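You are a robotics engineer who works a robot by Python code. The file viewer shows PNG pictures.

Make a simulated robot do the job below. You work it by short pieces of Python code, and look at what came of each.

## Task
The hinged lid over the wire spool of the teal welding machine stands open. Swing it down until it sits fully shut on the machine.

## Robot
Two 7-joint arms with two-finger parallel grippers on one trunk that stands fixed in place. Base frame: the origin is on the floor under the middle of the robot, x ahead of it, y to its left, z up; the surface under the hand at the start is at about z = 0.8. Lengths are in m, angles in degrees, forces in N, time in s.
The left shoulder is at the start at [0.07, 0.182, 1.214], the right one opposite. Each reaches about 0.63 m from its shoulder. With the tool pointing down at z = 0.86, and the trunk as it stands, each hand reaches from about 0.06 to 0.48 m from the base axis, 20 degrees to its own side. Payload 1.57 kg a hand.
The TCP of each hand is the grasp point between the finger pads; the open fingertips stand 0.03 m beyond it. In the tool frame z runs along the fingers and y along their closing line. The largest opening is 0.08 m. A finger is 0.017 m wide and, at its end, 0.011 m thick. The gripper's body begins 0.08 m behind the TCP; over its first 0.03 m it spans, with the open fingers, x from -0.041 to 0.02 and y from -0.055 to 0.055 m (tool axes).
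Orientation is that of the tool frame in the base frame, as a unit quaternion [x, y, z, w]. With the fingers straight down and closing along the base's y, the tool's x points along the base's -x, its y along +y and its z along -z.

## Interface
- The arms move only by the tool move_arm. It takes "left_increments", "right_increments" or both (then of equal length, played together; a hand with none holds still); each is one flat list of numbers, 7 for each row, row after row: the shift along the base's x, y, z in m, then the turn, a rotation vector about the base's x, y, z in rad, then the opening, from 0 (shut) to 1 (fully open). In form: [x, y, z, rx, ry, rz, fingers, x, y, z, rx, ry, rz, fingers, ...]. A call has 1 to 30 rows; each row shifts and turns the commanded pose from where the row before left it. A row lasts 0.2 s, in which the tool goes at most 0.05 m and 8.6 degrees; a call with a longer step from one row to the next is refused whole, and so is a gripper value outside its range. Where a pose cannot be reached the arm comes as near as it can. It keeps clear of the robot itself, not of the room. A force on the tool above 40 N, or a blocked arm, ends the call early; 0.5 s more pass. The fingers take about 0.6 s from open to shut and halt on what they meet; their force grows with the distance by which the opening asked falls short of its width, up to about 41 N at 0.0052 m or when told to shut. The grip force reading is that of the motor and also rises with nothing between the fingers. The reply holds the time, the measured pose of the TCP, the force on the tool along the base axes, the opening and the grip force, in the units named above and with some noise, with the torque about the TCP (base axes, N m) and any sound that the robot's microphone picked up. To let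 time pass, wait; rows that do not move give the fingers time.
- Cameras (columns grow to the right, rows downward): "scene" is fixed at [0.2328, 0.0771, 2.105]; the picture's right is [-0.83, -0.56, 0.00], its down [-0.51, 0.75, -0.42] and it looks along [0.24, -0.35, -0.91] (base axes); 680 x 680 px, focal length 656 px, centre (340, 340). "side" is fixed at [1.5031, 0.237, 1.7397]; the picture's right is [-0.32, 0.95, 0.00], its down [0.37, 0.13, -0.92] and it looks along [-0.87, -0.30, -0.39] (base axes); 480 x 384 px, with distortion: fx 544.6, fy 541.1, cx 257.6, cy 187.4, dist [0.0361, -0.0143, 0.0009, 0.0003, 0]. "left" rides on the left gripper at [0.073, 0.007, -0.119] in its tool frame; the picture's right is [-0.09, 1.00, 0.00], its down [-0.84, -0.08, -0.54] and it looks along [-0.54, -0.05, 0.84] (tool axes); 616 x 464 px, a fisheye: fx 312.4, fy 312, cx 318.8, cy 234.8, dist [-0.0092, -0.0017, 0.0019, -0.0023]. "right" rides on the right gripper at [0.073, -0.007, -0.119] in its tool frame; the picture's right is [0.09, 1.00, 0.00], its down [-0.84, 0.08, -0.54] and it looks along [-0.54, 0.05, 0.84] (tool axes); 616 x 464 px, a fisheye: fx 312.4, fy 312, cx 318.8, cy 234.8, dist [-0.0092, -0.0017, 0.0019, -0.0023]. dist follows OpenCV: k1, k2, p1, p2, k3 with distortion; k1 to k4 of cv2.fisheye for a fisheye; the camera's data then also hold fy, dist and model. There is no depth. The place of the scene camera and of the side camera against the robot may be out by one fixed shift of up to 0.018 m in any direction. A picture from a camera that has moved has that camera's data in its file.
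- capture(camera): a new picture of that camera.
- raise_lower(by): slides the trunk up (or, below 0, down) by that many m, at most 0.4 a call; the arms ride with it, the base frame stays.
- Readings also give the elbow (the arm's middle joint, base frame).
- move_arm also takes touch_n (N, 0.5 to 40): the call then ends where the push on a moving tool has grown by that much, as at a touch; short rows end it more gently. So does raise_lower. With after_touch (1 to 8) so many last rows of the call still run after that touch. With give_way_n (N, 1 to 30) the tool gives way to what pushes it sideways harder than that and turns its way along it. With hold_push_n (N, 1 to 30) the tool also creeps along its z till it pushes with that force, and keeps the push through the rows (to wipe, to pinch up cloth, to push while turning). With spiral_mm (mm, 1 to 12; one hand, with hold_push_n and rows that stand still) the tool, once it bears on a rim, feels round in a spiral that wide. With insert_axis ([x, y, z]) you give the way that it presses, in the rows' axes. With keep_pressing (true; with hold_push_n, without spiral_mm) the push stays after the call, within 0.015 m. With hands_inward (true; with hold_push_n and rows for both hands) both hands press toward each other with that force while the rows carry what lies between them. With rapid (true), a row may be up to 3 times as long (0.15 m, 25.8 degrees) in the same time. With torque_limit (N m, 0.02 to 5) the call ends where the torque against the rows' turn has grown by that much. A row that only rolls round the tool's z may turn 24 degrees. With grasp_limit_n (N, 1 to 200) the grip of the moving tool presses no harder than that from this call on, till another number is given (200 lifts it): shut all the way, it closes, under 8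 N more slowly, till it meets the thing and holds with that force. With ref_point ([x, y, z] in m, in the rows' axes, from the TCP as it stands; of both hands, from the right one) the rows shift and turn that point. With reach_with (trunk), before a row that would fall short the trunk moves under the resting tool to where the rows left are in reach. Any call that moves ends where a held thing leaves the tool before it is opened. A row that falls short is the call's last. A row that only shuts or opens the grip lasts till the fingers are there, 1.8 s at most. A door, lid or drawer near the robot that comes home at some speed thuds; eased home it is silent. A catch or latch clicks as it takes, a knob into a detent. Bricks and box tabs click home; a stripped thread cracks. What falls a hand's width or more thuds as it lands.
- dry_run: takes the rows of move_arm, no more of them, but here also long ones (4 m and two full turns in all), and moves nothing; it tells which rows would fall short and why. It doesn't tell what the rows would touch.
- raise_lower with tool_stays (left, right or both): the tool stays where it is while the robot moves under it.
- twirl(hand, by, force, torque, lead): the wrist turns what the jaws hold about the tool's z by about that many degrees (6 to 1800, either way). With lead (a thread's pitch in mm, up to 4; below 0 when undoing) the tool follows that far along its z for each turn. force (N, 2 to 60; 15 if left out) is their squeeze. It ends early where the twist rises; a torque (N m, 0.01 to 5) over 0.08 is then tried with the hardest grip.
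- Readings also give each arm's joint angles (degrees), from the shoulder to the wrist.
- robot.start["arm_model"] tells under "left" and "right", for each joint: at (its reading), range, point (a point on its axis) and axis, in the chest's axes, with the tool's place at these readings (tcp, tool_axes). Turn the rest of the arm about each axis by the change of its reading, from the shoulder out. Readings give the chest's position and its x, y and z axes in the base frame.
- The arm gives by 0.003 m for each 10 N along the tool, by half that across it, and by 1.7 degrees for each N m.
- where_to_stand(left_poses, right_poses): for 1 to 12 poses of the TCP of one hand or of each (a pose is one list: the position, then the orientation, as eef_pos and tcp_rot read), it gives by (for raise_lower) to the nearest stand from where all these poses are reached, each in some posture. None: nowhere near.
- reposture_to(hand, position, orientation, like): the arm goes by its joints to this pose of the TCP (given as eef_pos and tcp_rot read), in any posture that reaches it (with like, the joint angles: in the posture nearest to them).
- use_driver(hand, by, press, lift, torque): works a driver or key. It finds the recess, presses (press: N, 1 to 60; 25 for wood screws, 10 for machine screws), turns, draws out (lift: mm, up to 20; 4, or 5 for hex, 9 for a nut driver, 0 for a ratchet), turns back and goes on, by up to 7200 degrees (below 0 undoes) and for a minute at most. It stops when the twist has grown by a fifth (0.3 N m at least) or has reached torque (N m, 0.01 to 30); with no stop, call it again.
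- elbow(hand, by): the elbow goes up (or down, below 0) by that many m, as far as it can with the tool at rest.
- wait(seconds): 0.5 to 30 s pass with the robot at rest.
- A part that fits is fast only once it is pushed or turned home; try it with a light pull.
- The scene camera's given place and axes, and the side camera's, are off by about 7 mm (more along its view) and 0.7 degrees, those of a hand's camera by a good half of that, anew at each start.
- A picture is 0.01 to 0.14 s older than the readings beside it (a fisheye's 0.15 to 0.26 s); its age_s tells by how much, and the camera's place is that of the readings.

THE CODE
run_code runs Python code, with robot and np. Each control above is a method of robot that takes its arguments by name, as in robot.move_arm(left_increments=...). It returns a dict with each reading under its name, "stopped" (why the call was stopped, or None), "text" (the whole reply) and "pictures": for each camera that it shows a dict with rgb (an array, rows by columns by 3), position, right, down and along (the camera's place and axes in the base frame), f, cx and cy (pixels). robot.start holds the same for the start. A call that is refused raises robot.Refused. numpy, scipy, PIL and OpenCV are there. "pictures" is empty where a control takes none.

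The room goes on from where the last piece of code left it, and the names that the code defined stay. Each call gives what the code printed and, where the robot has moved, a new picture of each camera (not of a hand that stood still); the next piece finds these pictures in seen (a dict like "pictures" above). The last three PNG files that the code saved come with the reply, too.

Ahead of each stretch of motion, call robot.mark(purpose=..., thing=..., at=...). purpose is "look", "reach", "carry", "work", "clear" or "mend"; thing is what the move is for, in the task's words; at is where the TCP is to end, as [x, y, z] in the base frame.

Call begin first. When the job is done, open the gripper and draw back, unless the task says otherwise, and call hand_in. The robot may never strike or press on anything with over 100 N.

Request:
begin()

```text
The code runs in /workdir/runs/start0.
time: 0.0
left_eef_pos: [0.3372, 0.1824, 1.2968]
left_tcp_rot: [-0.001, 1.0, -0.001, 0.0]
left_contact_force: [0.5, 0.8, 0.8]
left_moment: [0.0, -0.02, -0.04]
left_width: 0.08
left_finger_force: 0.0
left_joint angles: [157.1, 18.7, -137.5, 55.2, -32.1, 115.1, -157.6]
left_elbow: [0.1676, 0.2383, 1.4058]
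right_eef_pos: [0.3374, -0.1824, 1.2968]
right_tcp_rot: [0.0, 1.0, 0.0, 0.0]
right_contact_force: [0.3, 0.8, 0.2]
right_moment: [0.0, -0.01, 0.0]
right_width: 0.0802
right_finger_force: 0.0
right_joint angles: [157.3, 18.4, -137.9, 55.0, -31.7, 115.1, -157.9]
right_elbow: [0.1677, -0.2388, 1.4044]
trunk travel left (down, up): [-0.852, 0.088]
chest position: [0.0022, -0.0, 1.2144]
chest axes: [[1.0, 0.0, -0.0023], [0.0, 1.0, 0.0001], [0.0023, -0.0001, 1.0]]
at 0 s; pictures: scene, right, left, side
```

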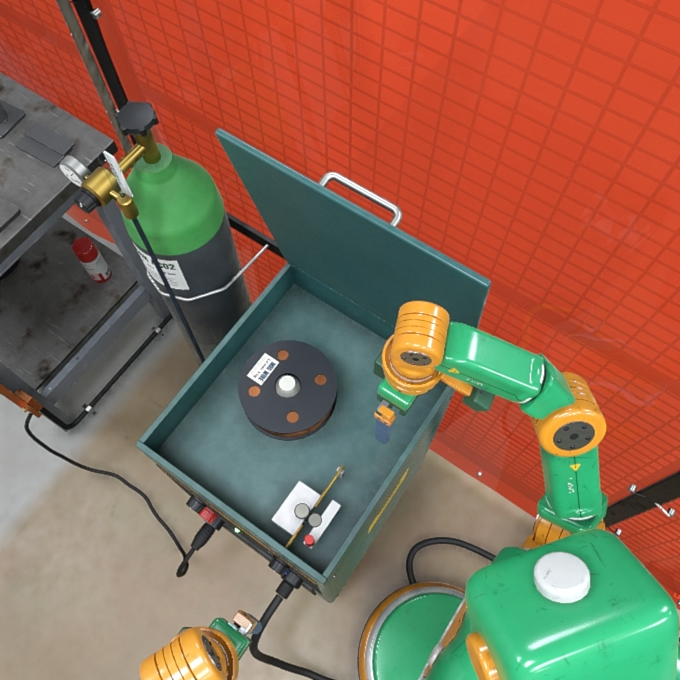

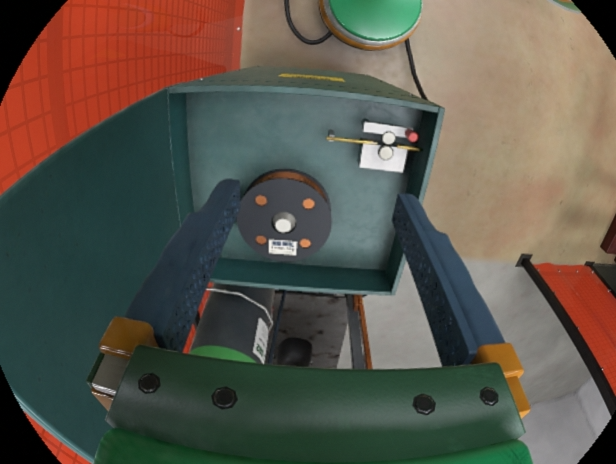

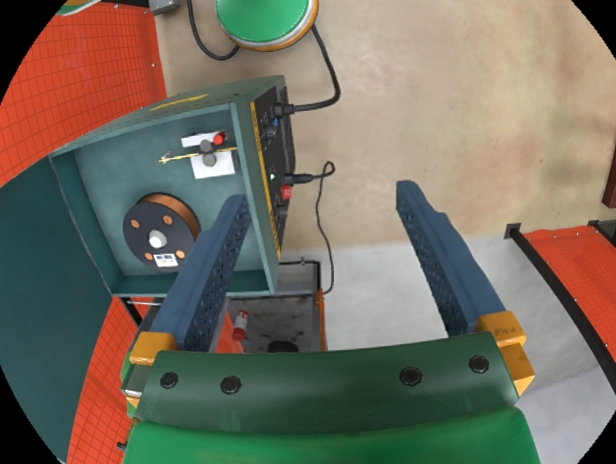

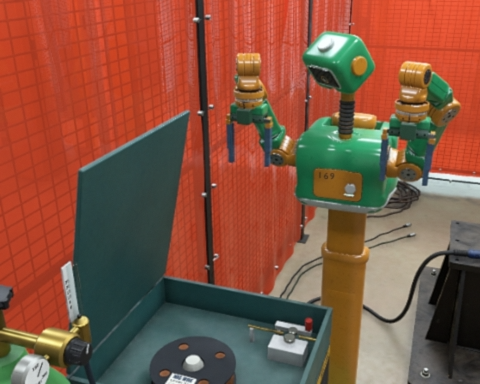

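```python
from PIL import Image
import cv2
P=robot.start['pictures']
for k,v in P.items():
    print(k,{a:(b if a!='rgb' else b.shape) for a,b in v.items()})
print({k:v for k,v in robot.start.items() if k not in('pictures','text')})
def up(p,name,box=None,s=2):
    im=Image.fromarray(p['rgb'])
    if box: im=im.crop(box)
    im=im.resize((int(im.width*s),int(im.height*s)),Image.LANCZOS); im.save(name)
up(P['scene'],'a.png',(120,100,520,620),2.5)
up(P['side'],'b.png',(40,80,360,384),4)
up(P['right'],'c.png',None,2)
```

```text
scene {'position': array([0.2328, 0.0771, 2.105 ]), 'right': array([-0.827 , -0.5622,  0.    ]), 'down': array([-0.5099,  0.7501, -0.421 ]), 'along': array([ 0.2367, -0.3482, -0.9071]), 'f': 655.5, 'cx': 340.0, 'cy': 340.0, 'age_s': 0.09, 'rgb': (680, 680, 3)}
right {'position': array([ 0.2625, -0.1897,  1.4154]), 'right': array([-9.030e-02,  9.959e-01,  9.000e-04]), 'down': array([0.8369, 0.0754, 0.5421]), 'along': array([ 0.5398,  0.0497, -0.8403]), 'f': 312.4, 'cx': 318.8, 'cy': 234.8, 'fy': 312.0, 'dist': array([-0.0092, -0.0017,  0.0019, -0.0023]), 'model': 'fisheye', 'age_s': 0.203, 'rgb': (464, 616, 3)}
left {'position': array([0.2619, 0.1905, 1.4127]), 'right': array([ 8.89e-02,  9.96e-01, -3.00e-04]), 'down': array([ 0.8363, -0.0745,  0.543 ]), 'along': array([ 0.5409, -0.0486, -0.8397]), 'f': 312.4, 'cx': 318.8, 'cy': 234.8, 'fy': 312.0, 'dist': array([-0.0092, -0.0017,  0.0019, -0.0023]), 'model': 'fisheye', 'age_s': 0.19, 'rgb': (464, 616, 3)}
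side {'position': array([1.5031, 0.237 , 1.7397]), 'right': array([-0.3213,  0.947 ,  0.    ]), 'down': array([ 0.3701,  0.1256, -0.9205]), 'along': array([-0.8716, -0.2958, -0.3909]), 'f': 544.6, 'cx': 257.6, 'cy': 187.4, 'fy': 541.1, 'dist': array([ 0.0361, -0.0143,  0.0009,  0.0003,  0.    ]), 'model': 'radial', 'age_s': 0.087, 'rgb': (384, 480, 3)}
{'stopped': None, 'time': 0.0, 'left_eef_pos': [0.3372, 0.1824, 1.2968], 'left_tcp_rot': [-0.001, 1.0, -0.001, 0.0], 'left_contact_force': [0.5, 0.8, 0.8], 'left_moment': [0.0, -0.02, -0.04], 'left_width': 0.08, 'left_finger_force': 0.0, 'left_joint angles': [157.1, 18.7, -137.5, 55.2, -32.1, 115.1, -157.6], 'left_elbow': [0.1676, 0.2383, 1.4058], 'right_eef_pos': [0.3374, -0.1824, 1.2968], 'right_tcp_rot': [0.0, 1.0, 0.0, 0.0], 'right_contact_force': [0.3, 0.8, 0.2], 'right_moment': [0.0, -0.01, 0.0], 'right_width': 0.0802, 'right_finger_force': 0.0, 'right_joint angles': [157.3, 18.4, -137.9, 55.0, -31.7, 115.1, -157.9], 'right_elbow': [0.1677, -0.2388, 1.4044], 'trunk travel left (down, up)': [-0.852, 0.088], 'chest position': [0.0022, -0.0, 1.2144], 'chest axes': [[1.0, 0.0, -0.0023], [0.0, 1.0, 0.0001], [0.0023, -0.0001, 1.0]], 'arm_model': {'left': {'at': [157.14, 18.72, -137.46, 55.21, -32.09, 115.13, -157.59], 'range': [[-66.0, 170.0], [-23.0, 147.0], [-147.0, 147.0], [2.0, 144.0], [-164.0, 164.0], [-115.0, 115.0], [-172.0, 172.0]], 'point': [[0.0672, 0.1299, -0.0001], [0.0672, 0.1821, -0.0001], [0.0912, 0.2031, 0.0572], [0.1643, 0.2379, 0.1888], [0.2152, 0.2298, 0.2336], [0.3297, 0.1828, 0.2925], [0.33, 0.1828, 0.2375]], 'axis': [[0.0, -1.0, 0.0001], [-0.9223, 0.0, 0.3864], [-0.366, -0.3209, -0.8735], [0.5323, 0.6978, -0.4794], [-0.8357, 0.3428, -0.429], [0.3793, 0.9253, 0.0005], [-0.0046, 0.0013, 1.0]], 'slides':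 [False, False, False, False, False, False, False], 'tcp': [0.3307, 0.1826, 0.0825], 'tool_axes': [[-1.0, -0.0021, -0.0046], [-0.0021, 1.0, -0.0013], [0.0046, -0.0013, -1.0]]}, 'right': {'at': [157.26, 18.39, -137.93, 54.97, -31.71, 115.13, -157.92], 'range': [[-66.0, 170.0], [-23.0, 147.0], [-147.0, 147.0], [2.0, 144.0], [-164.0, 164.0], [-115.0, 115.0], [-172.0, 172.0]], 'point': [[0.0672, -0.1297, 0.0], [0.0672, -0.1819, 0.0], [0.0912, -0.2026, 0.0574], [0.1641, -0.2366, 0.1893], [0.2149, -0.2286, 0.2342], [0.3297, -0.1821, 0.293], [0.33, -0.182, 0.238]], 'axis': [[0.0, -1.0, 0.0001], [0.9231, 0.0, -0.3845], [0.3649, -0.3154, 0.876], [-0.5285, 0.7044, 0.4738], [0.8371, 0.3396, 0.4289], [-0.3754, 0.9269, -0.0012], [0.0047, 0.0006, -1.0]], 'slides': [False, False, False, False, False, False, False], 'tcp': [0.3307, -0.182, 0.083], 'tool_axes': [[-1.0, 0.0005, -0.0047], [0.0005, 1.0, 0.0006], [0.0047, 0.0006, -1.0]]}}}
at 0 s; pictures: a.png, b.png, c.png
```

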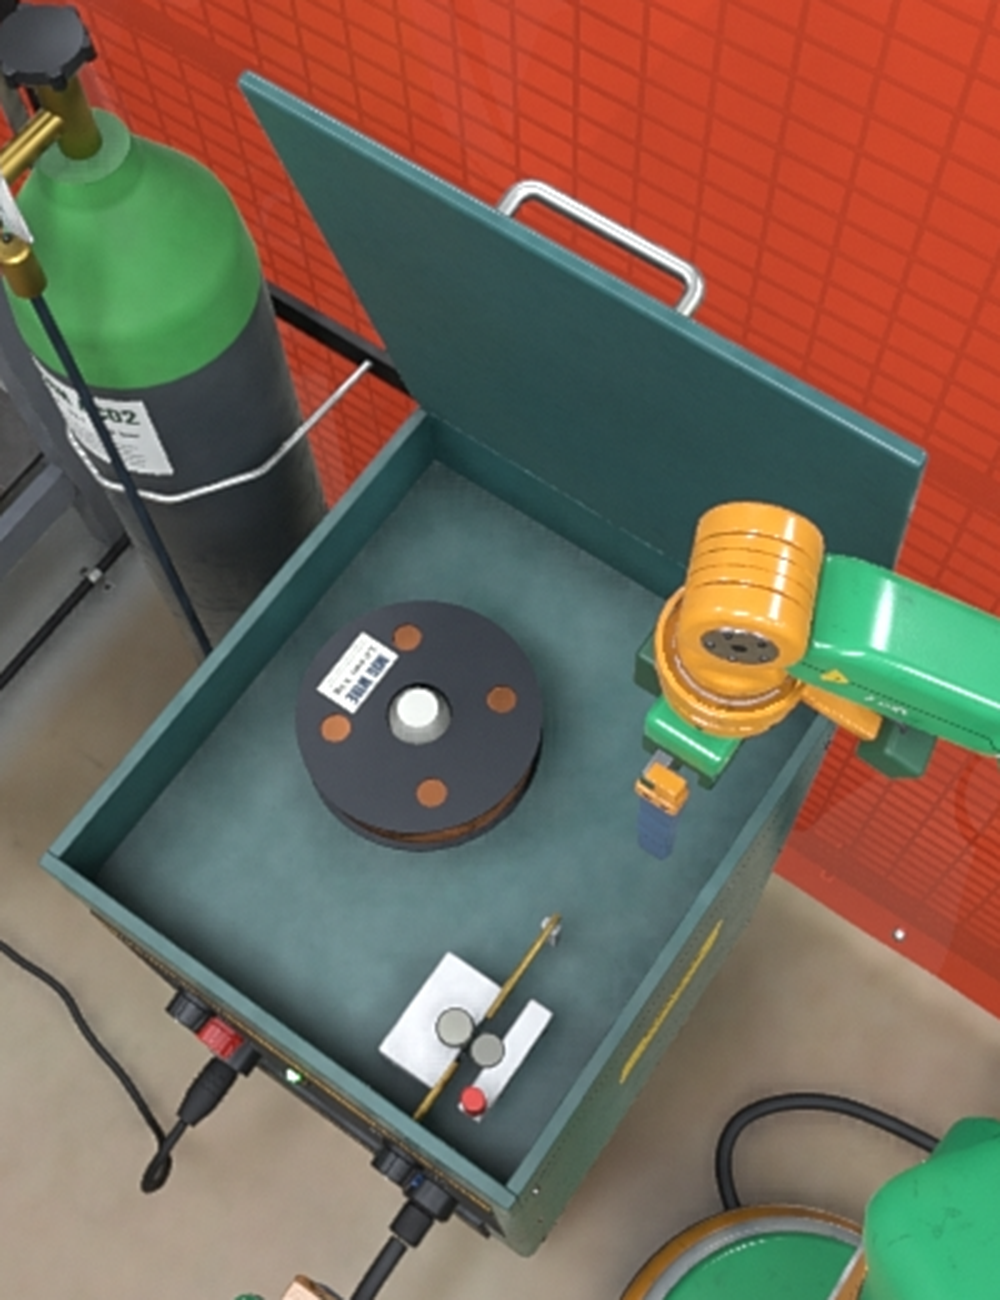

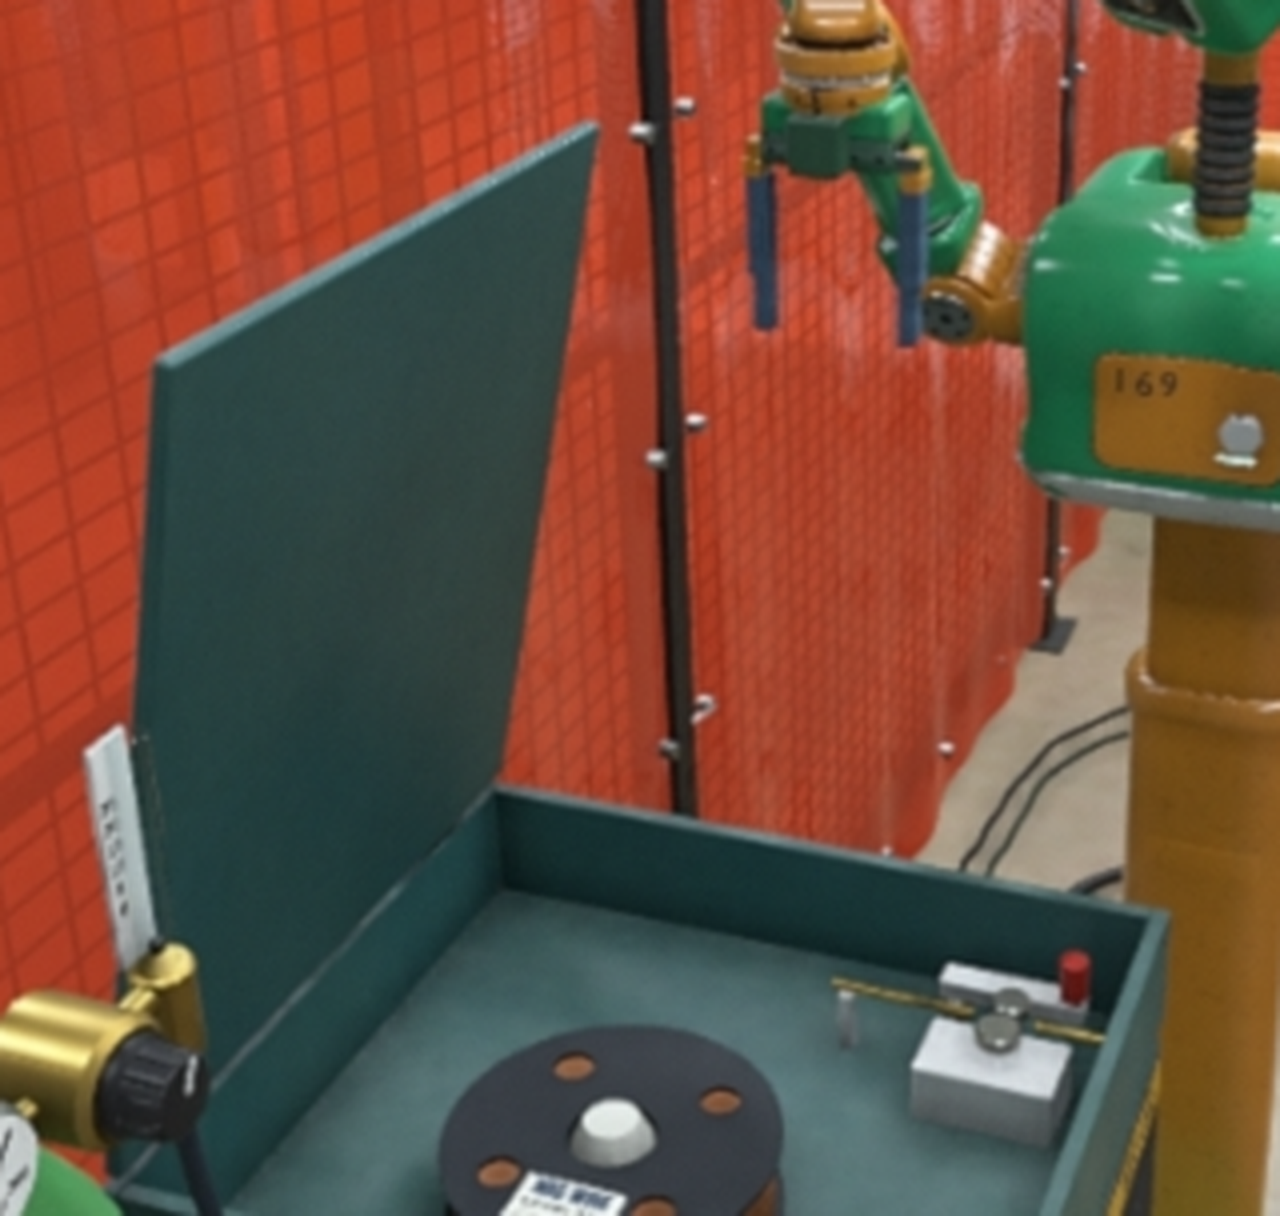

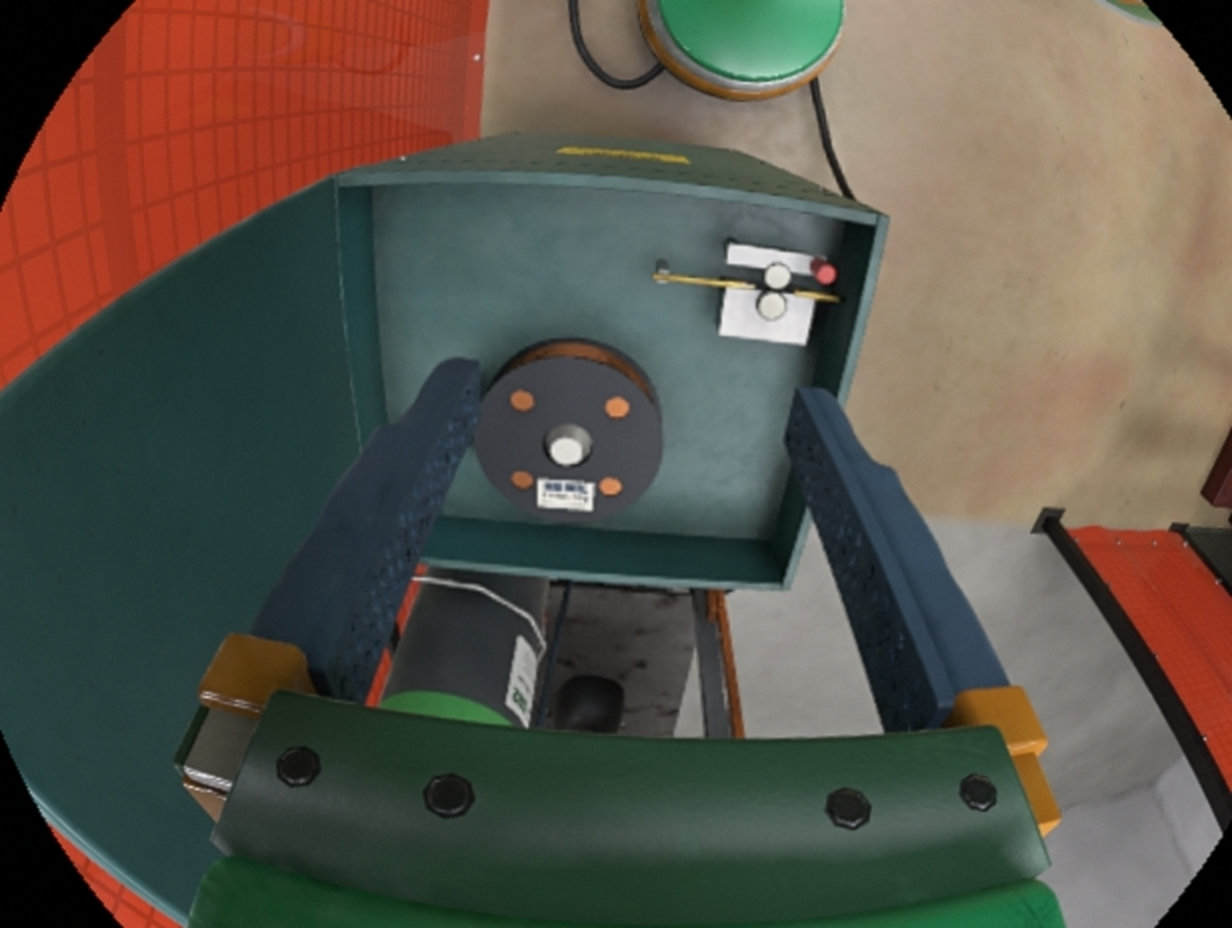

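```python
from scipy.optimize import least_squares
from scipy.spatial.transform import Rotation as Rot
def Kof(p): return np.array([[p['f'],0,p['cx']],[0,p.get('fy',p['f']),p['cy']],[0,0,1.]])
def Rof(p): return np.array([p['right'],p['down'],p['along']],float)
def ray(p,u,v):
    pt=np.array([[[u,v]]],float)
    if p.get('model')=='fisheye': n=cv2.fisheye.undistortPoints(pt,Kof(p),np.array(p['dist'],float))[0,0]
    elif p.get('model')=='radial': n=cv2.undistortPoints(pt,Kof(p),np.array(p['dist'],float))[0,0]
    else: n=np.array([(u-p['cx'])/p['f'],(v-p['cy'])/p['f']])
    d=Rof(p).T@np.array([n[0],n[1],1]); return np.array(p['position'],float),d/np.linalg.norm(d)
def proj(p,X):
    X=np.atleast_2d(X).astype(float); c=(X-np.array(p['position']))@Rof(p).T
    if p.get('model')=='fisheye':
        r=np.hypot(c[:,0],c[:,1]); th=np.arctan2(r,c[:,2]); k=p['dist']
        td=th*(1+k[0]*th**2+k[1]*th**4+k[2]*th**6+k[3]*th**8)
        return np.c_[p['f']*td*c[:,0]/r+p['cx'],p['fy']*td*c[:,1]/r+p['cy']]
    d=np.array(p['dist'],float) if p.get('model')=='radial' else np.zeros(5)
    return cv2.projectPoints(c,np.zeros(3),np.zeros(3),Kof(p),d)[0][:,0]
def tri(obs):
    A=np.zeros((3,3));b=np.zeros(3)
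    for p,u,v in obs:
        o,d=ray(p,u,v);M=np.eye(3)-np.outer(d,d);A+=M;b+=M@o
    X=np.linalg.solve(A,b)
    return X.round(4),[(proj(p,X)[0]-[u,v]).round(1) for p,u,v in obs]
def onz(p,u,v,z):
    o,d=ray(p,u,v);return o+d*(z-o[2])/d[2]
S,D,R,L=P['scene'],P['side'],P['right'],P['left']
sc=lambda x,y:(S,120+x/2.5-.5,100+y/2.5-.5)
sd=lambda x,y:(D,40+x/4-.5,80+y/4-.5)
rr=lambda x,y:(R,x/2-.5,y/2-.5)
print('lid top far',tri([sc(242,80),sd(165,365)]))
print('lid top near',tri([sc(921,463),sd(598,125)]))
print('rim near left',tri([sc(515,1207),sd(1169,914),rr(888,215),(L,245,95)]))
print('rim far left',tri([sc(42,860),rr(790,588),(L,276,293)]))
print('hinge near',tri([sd(497,787),rr(336,177),(L,50,155)]))
print('hinge far',tri([sc(422,408),sd(115,1188),(L,112,295)]))
print('hub',tri([sc(417,708),sd(610,1118),rr(566,451),(L,155,241)]))
print('red',tri([sc(474,1100),sd(1075,960),rr(826,273),(L,218,140)]))
up(L,'a.png',(30,60,330,320),4)
up(S,'b.png',(300,150,430,250),8)
```

```text
lid top far (array([ 0.7422, -0.361 ,  1.3888]), [array([-0.6,  4.7]), array([-3.1, -2. ])])
lid top near (array([ 0.3069, -0.3558,  1.3903]), [array([-1.7,  5.8]), array([-2.7, -1.5])])
rim near left (array([0.3122, 0.0358, 0.8827]), [array([-9.9, 12.1]), array([-0.9,  1.7]), array([-0. , -2.7]), array([-14.2,   2.1])])
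rim far left (array([0.7511, 0.0299, 0.8873]), [array([-8.2,  8.7]), array([-2.4, -0.1]), array([-7.1, -0. ])])
hinge near (array([ 0.3221, -0.4473,  0.8881]), [array([0.2, 1.6]), array([2.1, 1.7]), array([-3.1, -0.8])])
hinge far (array([ 0.7485, -0.4618,  0.8873]), [array([-5.6,  5.7]), array([-2.9,  1.3]), array([-5. , -0.8])])
hub (array([ 0.5935, -0.2374,  0.8704]), [array([-6.9,  7.1]), array([-1.9,  0.9]), array([-1.9, -1. ]), array([-5.7,  0.1])])
red (array([ 0.3794, -0.014 ,  0.8856]), [array([-8.3,  7.5]), array([-2.1,  0.4]), array([-1.1, -0.5]), array([-7.3, -1.8])])
at 0 s; pictures: a.png, b.png
```

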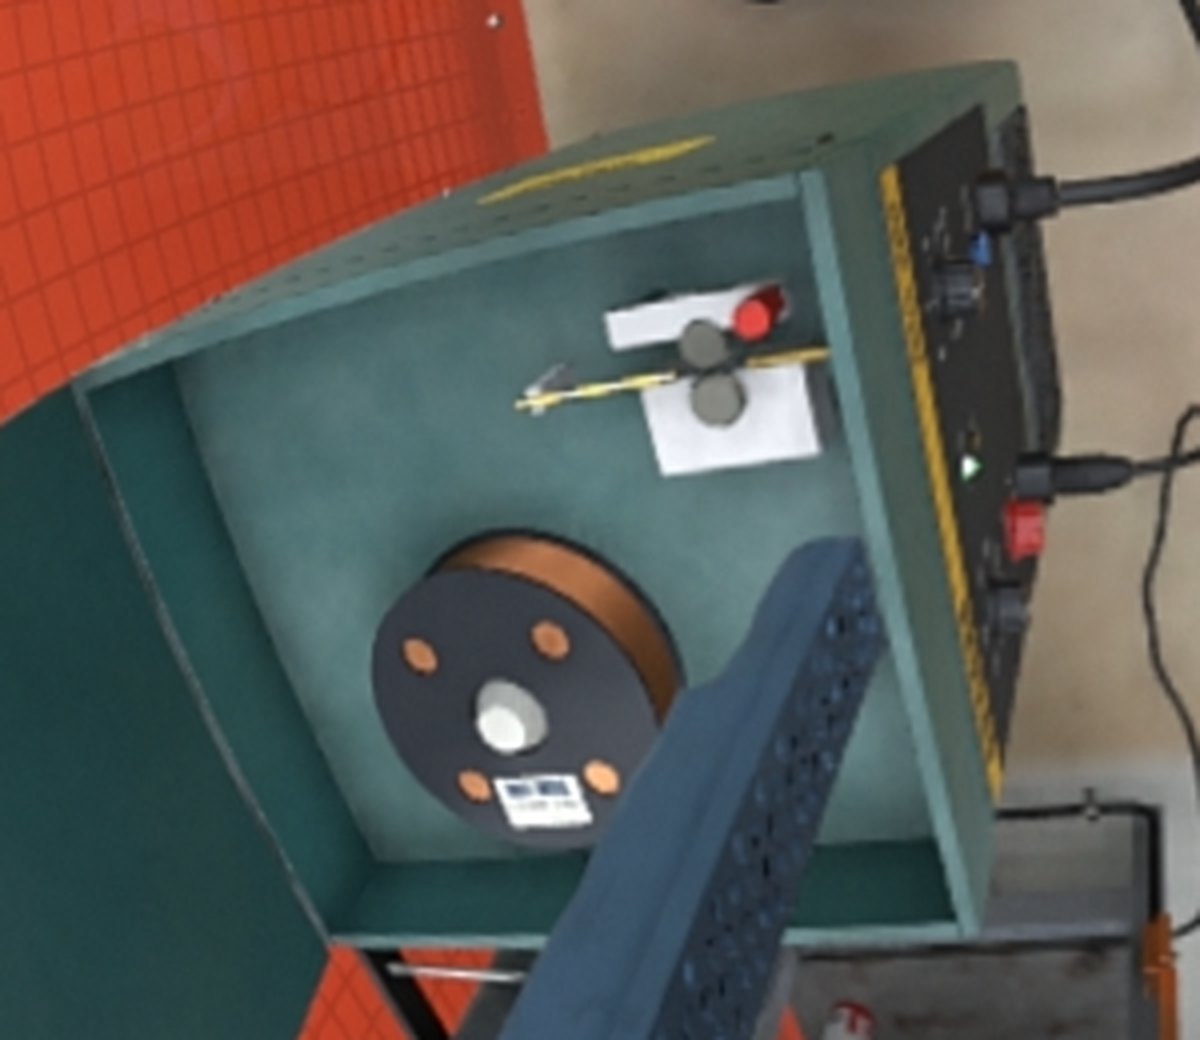

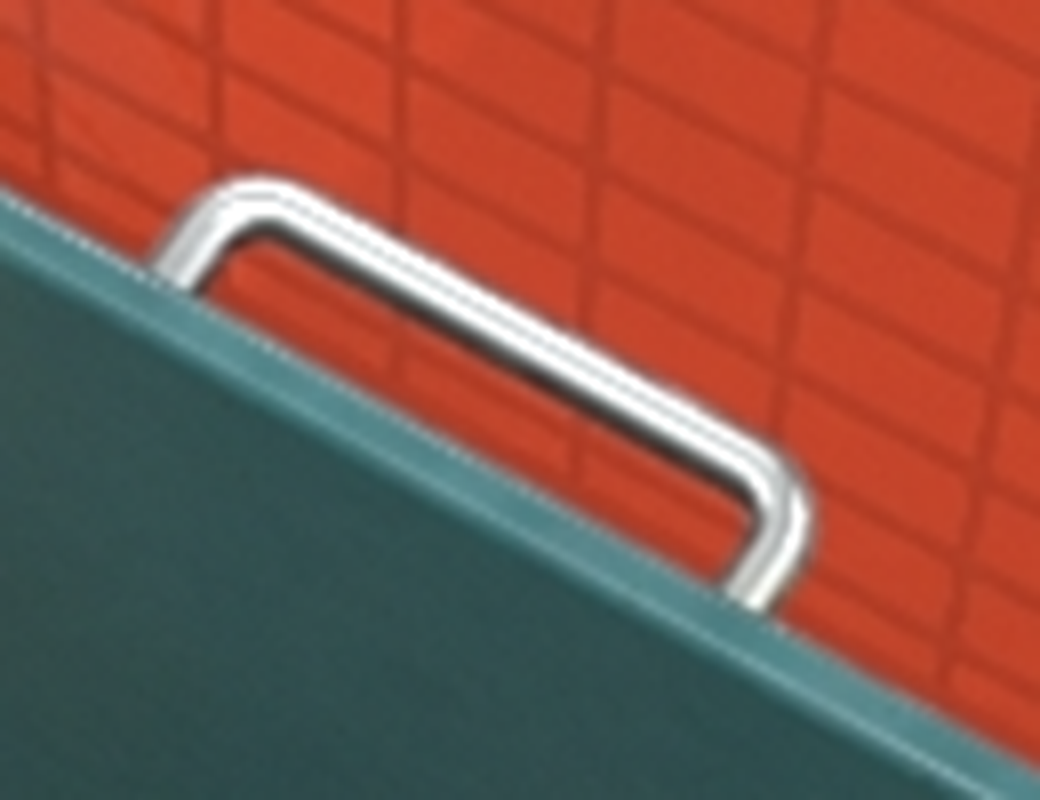

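```python
def grid(p,box,s,step=10):
    im=Image.fromarray(p['rgb']).crop(box); im=np.array(im.resize((im.width*s,im.height*s),Image.BICUBIC))
    for u in range((box[0]//step+1)*step,box[2],step):
        x=int((u-box[0]+.5)*s); cv2.line(im,(x,0),(x,8),(255,255,0),1); cv2.putText(im,str(u),(x-12,20),0,.38,(255,255,0),1)
        for v in range((box[1]//step+1)*step,box[3],step):
            y=int((v-box[1]+.5)*s); cv2.circle(im,(x,y),1,(255,255,0),-1)
    for v in range((box[1]//step+1)*step,box[3],step):
        y=int((v-box[1]+.5)*s); cv2.putText(im,str(v),(0,y+4),0,.38,(255,255,0),1)
    return im
def sheet(items,name,h=20,s=10,cols=3):
    ims=[grid(p,(int(u)-h,int(v)-h,int(u)+h,int(v)+h),s) for p,u,v in items]
    while len(ims)%cols: ims.append(np.zeros_like(ims[0]))
    Image.fromarray(np.vstack([np.hstack(ims[i:i+cols]) for i in range(0,len(ims),cols)])).save(name)
tips=np.array([[.3374,-.1824-.0455,1.2668],[.3374,-.1824+.0455,1.2668],[.3372,.1824-.0455,1.2668],[.3372,.1824+.0455,1.2668]])
print(proj(S,tips),proj(D,tips))
sheet([(D,232,160),(D,267,165),(D,383,178),(D,425,183),(D,188,112),(D,81,170),(D,164,277),(D,330,308),(D,70,364)],'a.png')
sheet([(S,383,435),(S,217,132),(S,488,284),(S,325,580),(S,138,444),(S,290,264),(S,250,625),(S,287,383),(S,310,540)],'b.png')
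sheet([(R,168,89),(R,442,108),(R,394,292),(L,50,155),(L,233,103),(L,274,292),(L,112,295),(L,156,241),(R,283,225)],'c.png')
```

```text
[[402.4888335  392.04497274]
 [365.7795504  446.01505912]
 [237.10728586 635.4943314 ]
 [186.87646629 709.35700834]] [[230.85737591 165.36217155]
 [266.09471969 169.62520293]
 [381.67281253 183.56267727]
 [423.75794754 188.64564861]]
at 0 s; pictures: a.png, b.png, c.png
```

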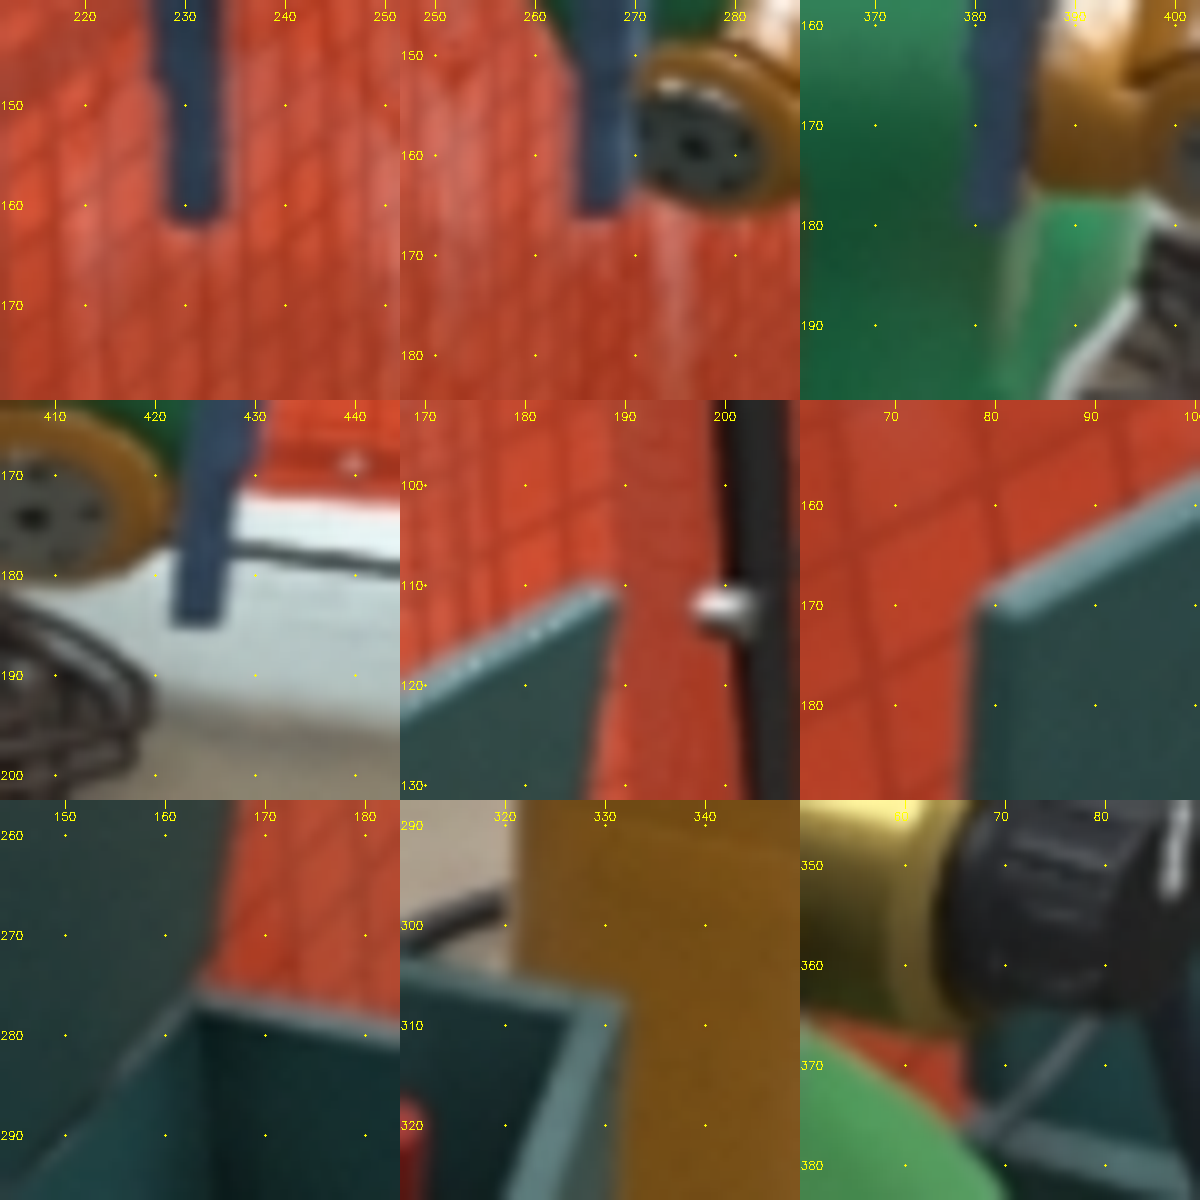

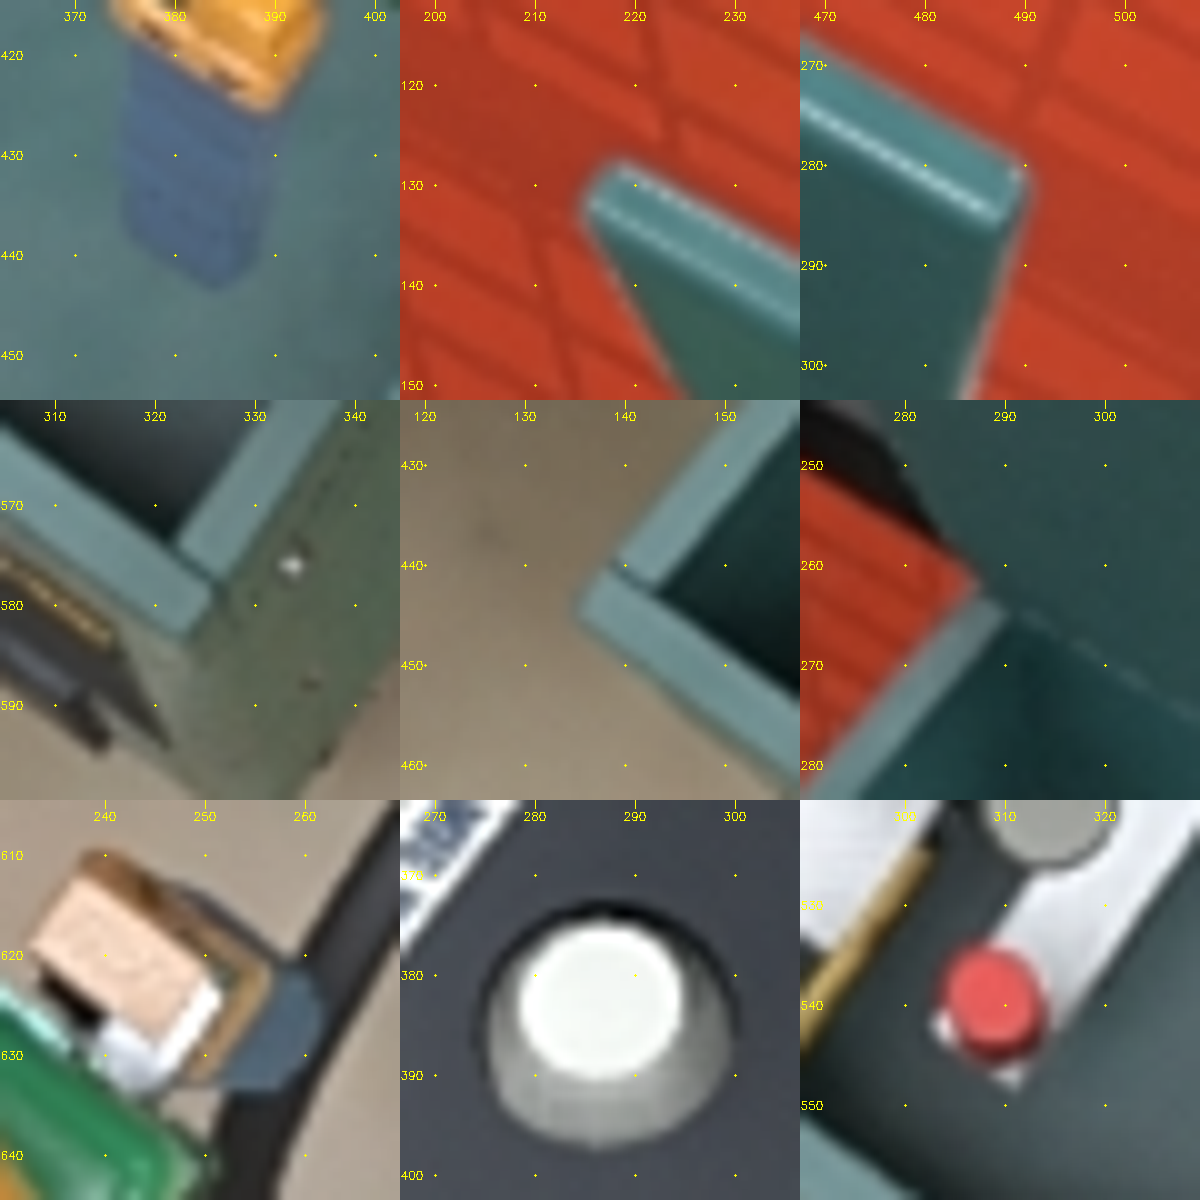

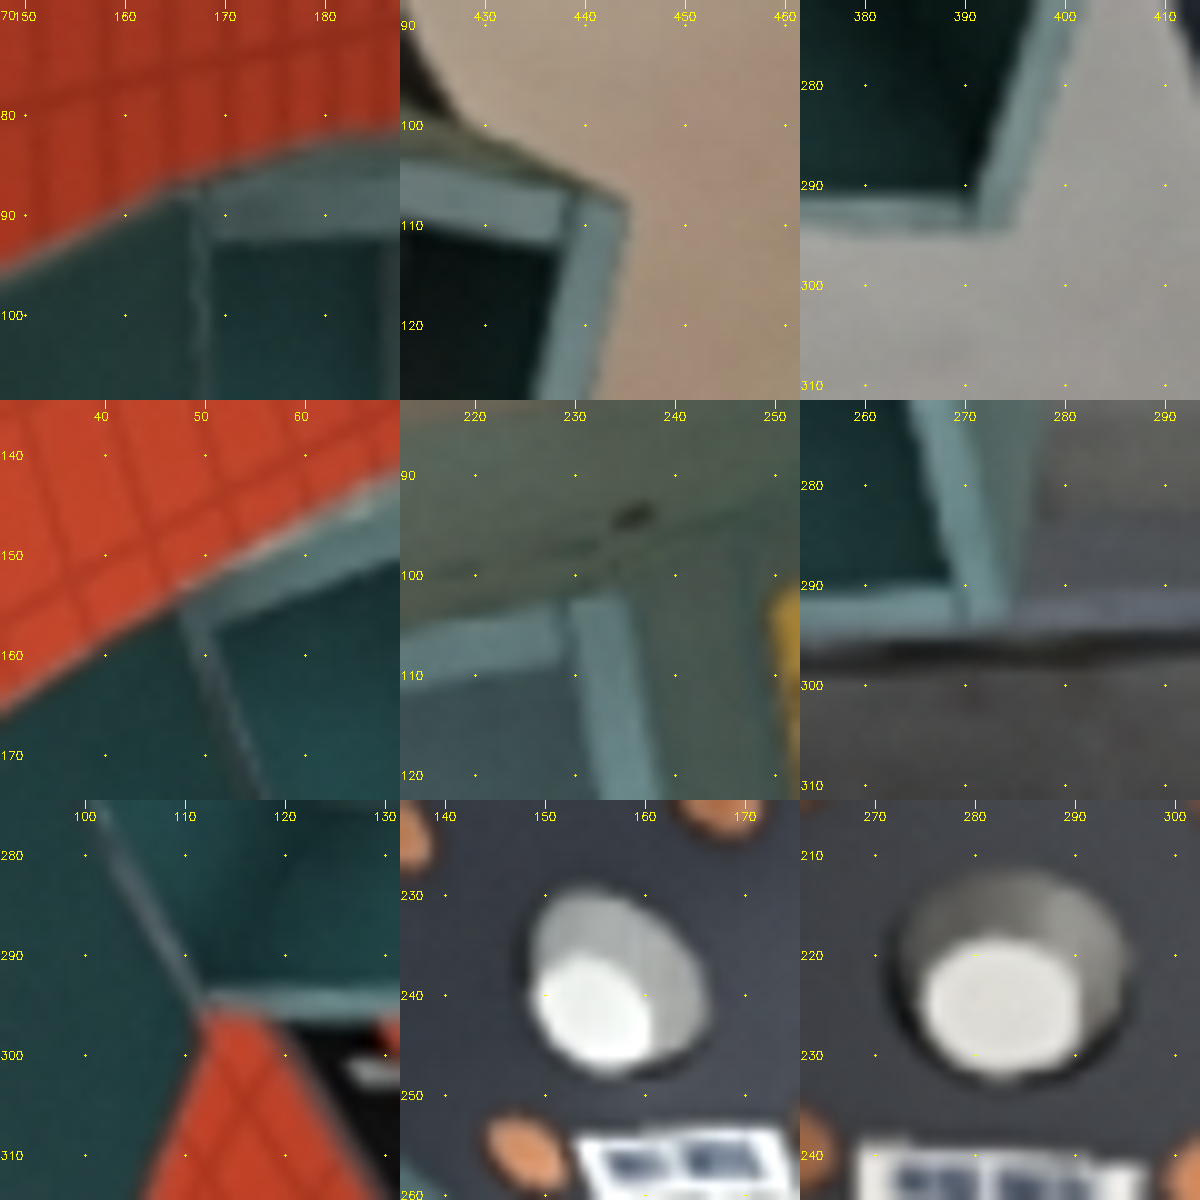

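```python
def adj(p,x):
    q=dict(p);Rm=Rot.from_rotvec(x[3:6]).as_matrix();q['position']=np.array(p['position'])+x[:3]
    for k in('right','down','along'): q[k]=Rm@np.array(p[k])
    return q
cams0=dict(S=S,D=D,R=R,L=L)
def model(m):
    x0,y0,z0,psi,W,Ln,th,t,Ll,hz=m[:10]
    ex=np.array([np.cos(psi),np.sin(psi),0]);ey=np.array([-np.sin(psi),np.cos(psi),0]);ez=np.array([0,0,1.])
    O=np.array([x0,y0,z0]) # near hinge corner
    r=np.cos(th)*ey+np.sin(th)*ez;n=-np.sin(th)*ey+np.cos(th)*ez
    pts=dict(hn=O,hf=O+W*ex,fn=O+Ln*ey,ff=O+Ln*ey+W*ex,tn=O+Ll*r,tf=O+Ll*r+W*ex,tno=O+Ll*r+t*n,tfo=O+Ll*r+t*n+W*ex,hub=m[10:13],red=m[13:16])
    for i in range(4): pts['t%d'%i]=tips[i]
    return pts
obs=[('D','t0',231,161.5),('D','t1',266.5,165.8),('D','t2',381.7,180),('D','t3',424.2,184.7),('S','t1',382,438),('S','t2',255,626.5),
('D','tn',189.5,110.8),('D','tno',186,109.5),('D','tf',82.5,171.3),('D','tfo',78,169.5),('D','hn',163.5,275.3),('D','fn',332.3,307.3),('D','hf',66.5,377),
('S','tf',214.3,132.3),('S','tfo',218,127),('S','tn',487.3,286.3),('S','tno',490.8,280.5),('S','fn',323,583.8),('S','ff',134.7,445),('S','hf',287.3,262.3),
('R','hn',167,87),('R','fn',444.3,107.7),('R','ff',394.7,294.7),('L','hn',47,154.3),('L','fn',235,101.7),('L','ff',274.5,294.3),('L','hf',112,296),
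('S','hub',286.5,382.5),('L','hub',155,241.8),('R','hub',282.8,225.2),('D','hub',192,359),('S','red',308.8,539),('D','red',308.3,319.5),('R','red',412.5,136),('L','red',217.8,139)]
def res(x):
    C={k:adj(cams0[k],x[6*i:6*i+6]) for i,k in enumerate('SDRL')}
    pts=model(x[24:]);r=[]
    for c,n,u,v in obs: r+=list((proj(C[c],pts[n])[0]-[u,v])/.8)
    for i,k in enumerate('SDRL'):
        r+=list(x[6*i:6*i+3]/(.012 if i<2 else .003))+list(x[6*i+3:6*i+6]/np.radians(.6 if i<2 else .35))
    r.append(x[24+9]/.001)
    return np.array(r)
x0=np.r_[np.zeros(24),.315,-.45,.887,0,.43,.49,1.4,.01,.5,0,.59,-.24,.87,.38,-.01,.88]
sol=least_squares(res,x0);np.set_printoptions(precision=4,suppress=True)
print(sol.x[:24].reshape(4,6));m=sol.x[24:];print(m,np.degrees(m[[3,6]]))
print(np.sqrt(np.diag(np.linalg.inv(sol.jac.T@sol.jac)))[24:])
for o,e in zip(obs,sol.fun.reshape(-1)[:2*len(obs)].reshape(-1,2)): print(o[:2],(e*.8).round(1),end='; ')
C={k:adj(cams0[k],sol.x[6*i:6*i+6]) for i,k in enumerate('SDRL')}
print(model(m))
Image.fromarray(grid(S,(310,160,420,240),10)).save('a.png')
Image.fromarray(grid(D,(70,100,200,200),8)).save('b.png')
```

```text
[[ 0.0132  0.0102 -0.0036  0.0111  0.0019  0.0025]
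 [ 0.0063  0.0005 -0.007   0.0001  0.0001 -0.0001]
 [ 0.003   0.0009 -0.0004  0.001  -0.002  -0.0007]
 [ 0.0002 -0.0025  0.0006 -0.0018 -0.0022 -0.0023]]
[ 0.3213 -0.4517  0.8869 -0.002   0.437   0.4904  1.3545  0.0092  0.508
  0.      0.6009 -0.2315  0.8681  0.3858 -0.0083  0.8802] [-0.1134 77.6099]
[0.0016 0.0026 0.0024 0.0031 0.0017 0.0021 0.0045 0.0009 0.0029 0.001
 0.0018 0.0021 0.0028 0.0014 0.0016 0.0028]
('D', 't0') [0.5 0.4]; ('D', 't1') [0.1 0.3]; ('D', 't2') [ 0.3 -0.3]; ('D', 't3') [-0.2 -0. ]; ('S', 't1') [-0.  -0.3]; ('S', 't2') [-0.1 -0.3]; ('D', 'tn') [-0.  -0.2]; ('D', 'tno') [0.1 0. ]; ('D', 'tf') [-0.3 -0.2]; ('D', 'tfo') [-0.2 -0. ]; ('D', 'hn') [-0.1 -0.7]; ('D', 'fn') [-0.7 -0.1]; ('D', 'hf') [0.8 0.4]; ('S', 'tf') [-0.1  0.2]; ('S', 'tfo') [-0.   0.4]; ('S', 'tn') [-0.1  0. ]; ('S', 'tno') [ 0.2 -0.1]; ('S', 'fn') [-0.2 -0.1]; ('S', 'ff') [-0.2  0.2]; ('S', 'hf') [ 0.3 -1. ]; ('R', 'hn') [-0.2  0.3]; ('R', 'fn') [0.2 0.3]; ('R', 'ff') [-0.3 -0.4]; ('L', 'hn') [ 0.4 -0.8]; ('L', 'fn') [-0.2  0.1]; ('L', 'ff') [ 0.4 -0.1]; ('L', 'hf') [0.3 0.1]; ('S', 'hub') [-0.   0.2]; ('L', 'hub') [-0.4  0.4]; ('R', 'hub') [ 0.2 -0.3]; ('D', 'hub') [-0.1  0.2]; ('S', 'red') [0.2 0.8]; ('D', 'red') [-0.2  0.4]; ('R', 'red') [0.1 0.2]; ('L', 'red') [-0.6  0.3]; {'hn': array([ 0.3213, -0.4517,  0.8869]), 'hf': array([ 0.7583, -0.4525,  0.8869]), 'fn': array([0.3223, 0.0388, 0.8869]), 'ff': array([0.7593, 0.0379, 0.8869]), 'tn': array([ 0.3215, -0.3427,  1.3831]), 'tf': array([ 0.7585, -0.3435,  1.3831]), 'tno': array([ 0.3215, -0.3516,  1.385 ]), 'tfo': array([ 0.7585, -0.3525,  1.385 ]), 'hub': array([ 0.6009, -0.2315,  0.8681]), 'red': array([ 0.3858, -0.0083,  0.8802]), 't0': array([ 0.3374, -0.2279,  1.2668]), 't1': array([ 0.3374, -0.1369,  1.2668]), 't2': array([0.3372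, 0.1369, 1.2668]), 't3': array([0.3372, 0.2279, 1.2668])}
at 0 s; pictures: a.png, b.png
```

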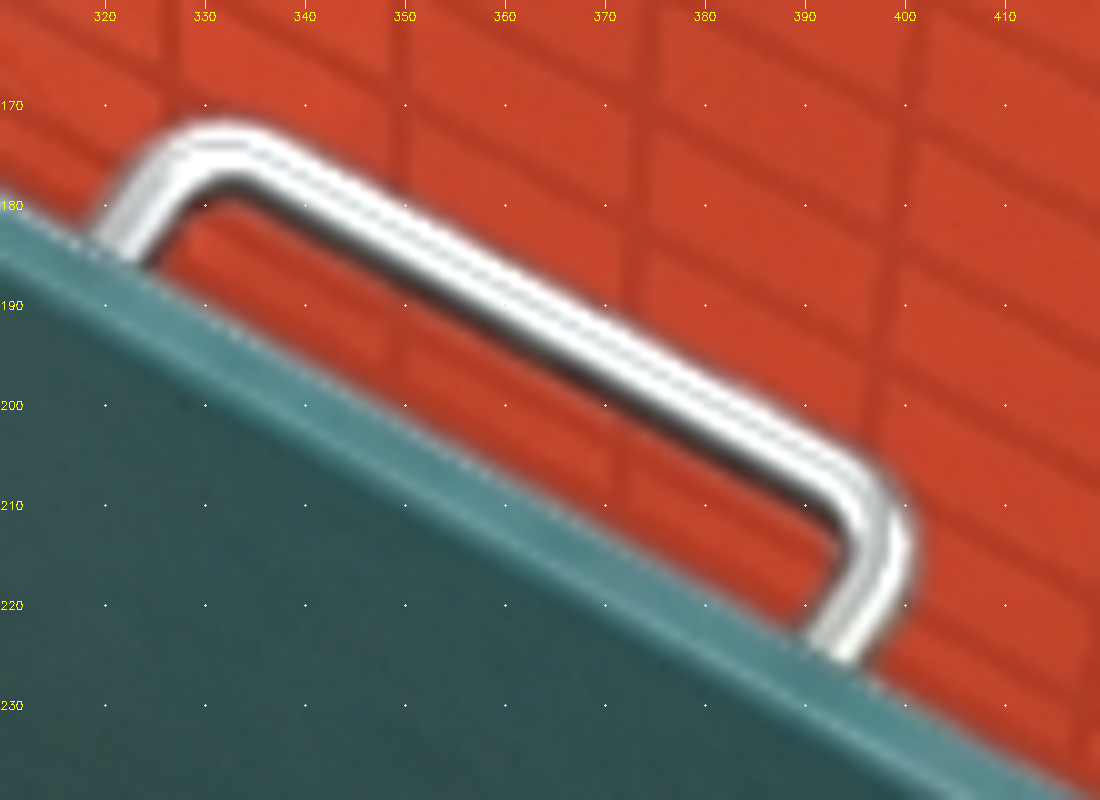

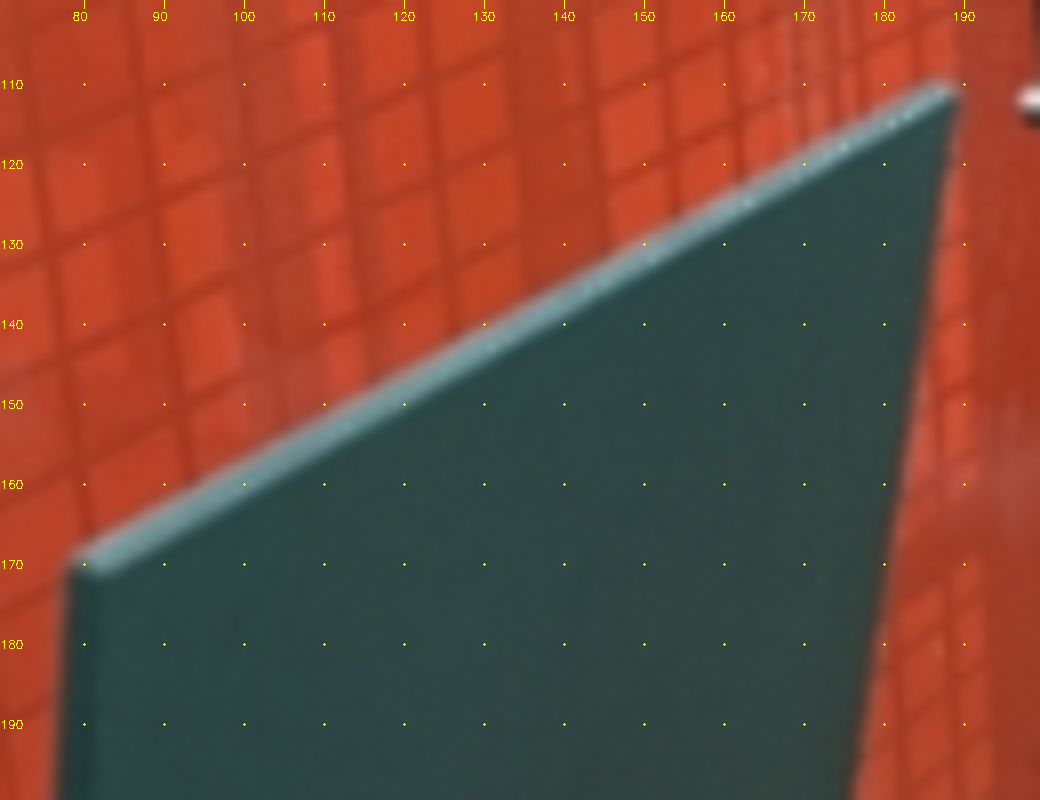

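```python
Sc,Dc,Rc,Lc=[C[k] for k in 'SDRL']
def onx(p,u,v,x):
    o,d=ray(p,u,v);return o+d*(x-o[0])/d[0]
th0=m[6];r0=np.array([0,np.cos(th0),np.sin(th0)]);n0=np.array([0,-np.sin(th0),np.cos(th0)]);O=m[:3]
for z in(1.38,1.36,1.35,1.34,1.33,1.32,1.30):
    a=onz(Sc,329.7,172.2,z);b=onz(Sc,401,211,z);c=(a+b)/2
    print(z,a,b,c,'r',((c-O)@r0).round(4),'n',((c-O)@n0).round(4), 'legs x',onz(Sc,321.7,184,z-.003)[0].round(4),onz(Sc,393.3,224,z-.003)[0].round(4))
print('rivet',tri([(Sc,479.3,473.5),(Rc,238,28.5),(Lc,153,64.5)]))
print('curtain bottom',[onz(Sc,u,v,0.05) for u,v in[(432,450),(520,505)]])
print('post foot side',onz(Dc,302,239,0))
print('post bolts',tri([(Sc,634,488),(Dc,209,18)]),tri([(Sc,634,488),(Dc,211,106)]),tri([(Sc,671,512),(Dc,209,18)]),tri([(Sc,671,512),(Dc,211,106)]),tri([(Sc,634,488),(Dc,214,185)]))
up(S,'a.png',(400,380,680,680),4)
up(D,'b.png',None,3)
```

```text
1.38 [ 0.5862 -0.3796  1.38  ] [ 0.4717 -0.3802  1.38  ] [ 0.5289 -0.3799  1.38  ] r 0.497 n 0.0357 legs x 0.5853 0.47
1.36 [ 0.5956 -0.3925  1.36  ] [ 0.4779 -0.3931  1.36  ] [ 0.5368 -0.3928  1.36  ] r 0.4747 n 0.0441 legs x 0.5946 0.4762
1.35 [ 0.6003 -0.399   1.35  ] [ 0.481  -0.3996  1.35  ] [ 0.5407 -0.3993  1.35  ] r 0.4636 n 0.0482 legs x 0.5993 0.4793
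1.34 [ 0.605  -0.4055  1.34  ] [ 0.4842 -0.4061  1.34  ] [ 0.5446 -0.4058  1.34  ] r 0.4524 n 0.0524 legs x 0.604 0.4824
1.33 [ 0.6098 -0.4119  1.33  ] [ 0.4873 -0.4126  1.33  ] [ 0.5485 -0.4123  1.33  ] r 0.4413 n 0.0566 legs x 0.6087 0.4855
1.32 [ 0.6145 -0.4184  1.32  ] [ 0.4904 -0.419   1.32  ] [ 0.5524 -0.4187  1.32  ] r 0.4301 n 0.0608 legs x 0.6134 0.4886
1.3 [ 0.6239 -0.4314  1.3   ] [ 0.4967 -0.432   1.3   ] [ 0.5603 -0.4317  1.3   ] r 0.4078 n 0.0691 legs x 0.6227 0.4947
rivet (array([ 0.1614, -0.5117,  0.1401]), [array([-0.5, -0.5]), array([ 0., -0.]), array([-0. , -0.4])])
curtain bottom [array([ 0.317 , -0.5197,  0.05  ]), array([ 0.004, -0.524,  0.05 ])]
post foot side [-1.6137 -0.5104  0.    ]
post bolts (array([ 0.1421, -0.2478,  1.5589]), [array([  17.8, -120.9]), array([40.7, 12.2])]) (array([ 0.0676, -0.3189,  1.3124]), [array([ 12.1, -59.2]), array([24.7,  7.5])]) (array([ 0.11  , -0.2539,  1.5564]), [array([  16.5, -130.2]), array([42.5, 11.6])]) (array([ 0.0175, -0.3313,  1.2985]), [array([ 12. , -66.2]), array([26.8,  7.4])]) (array([-0.0142, -0.396 ,  1.0305]), [array([  5.6, -20.2]), array([9.9, 3.3])])
at 0 s; pictures: a.png, b.png
```

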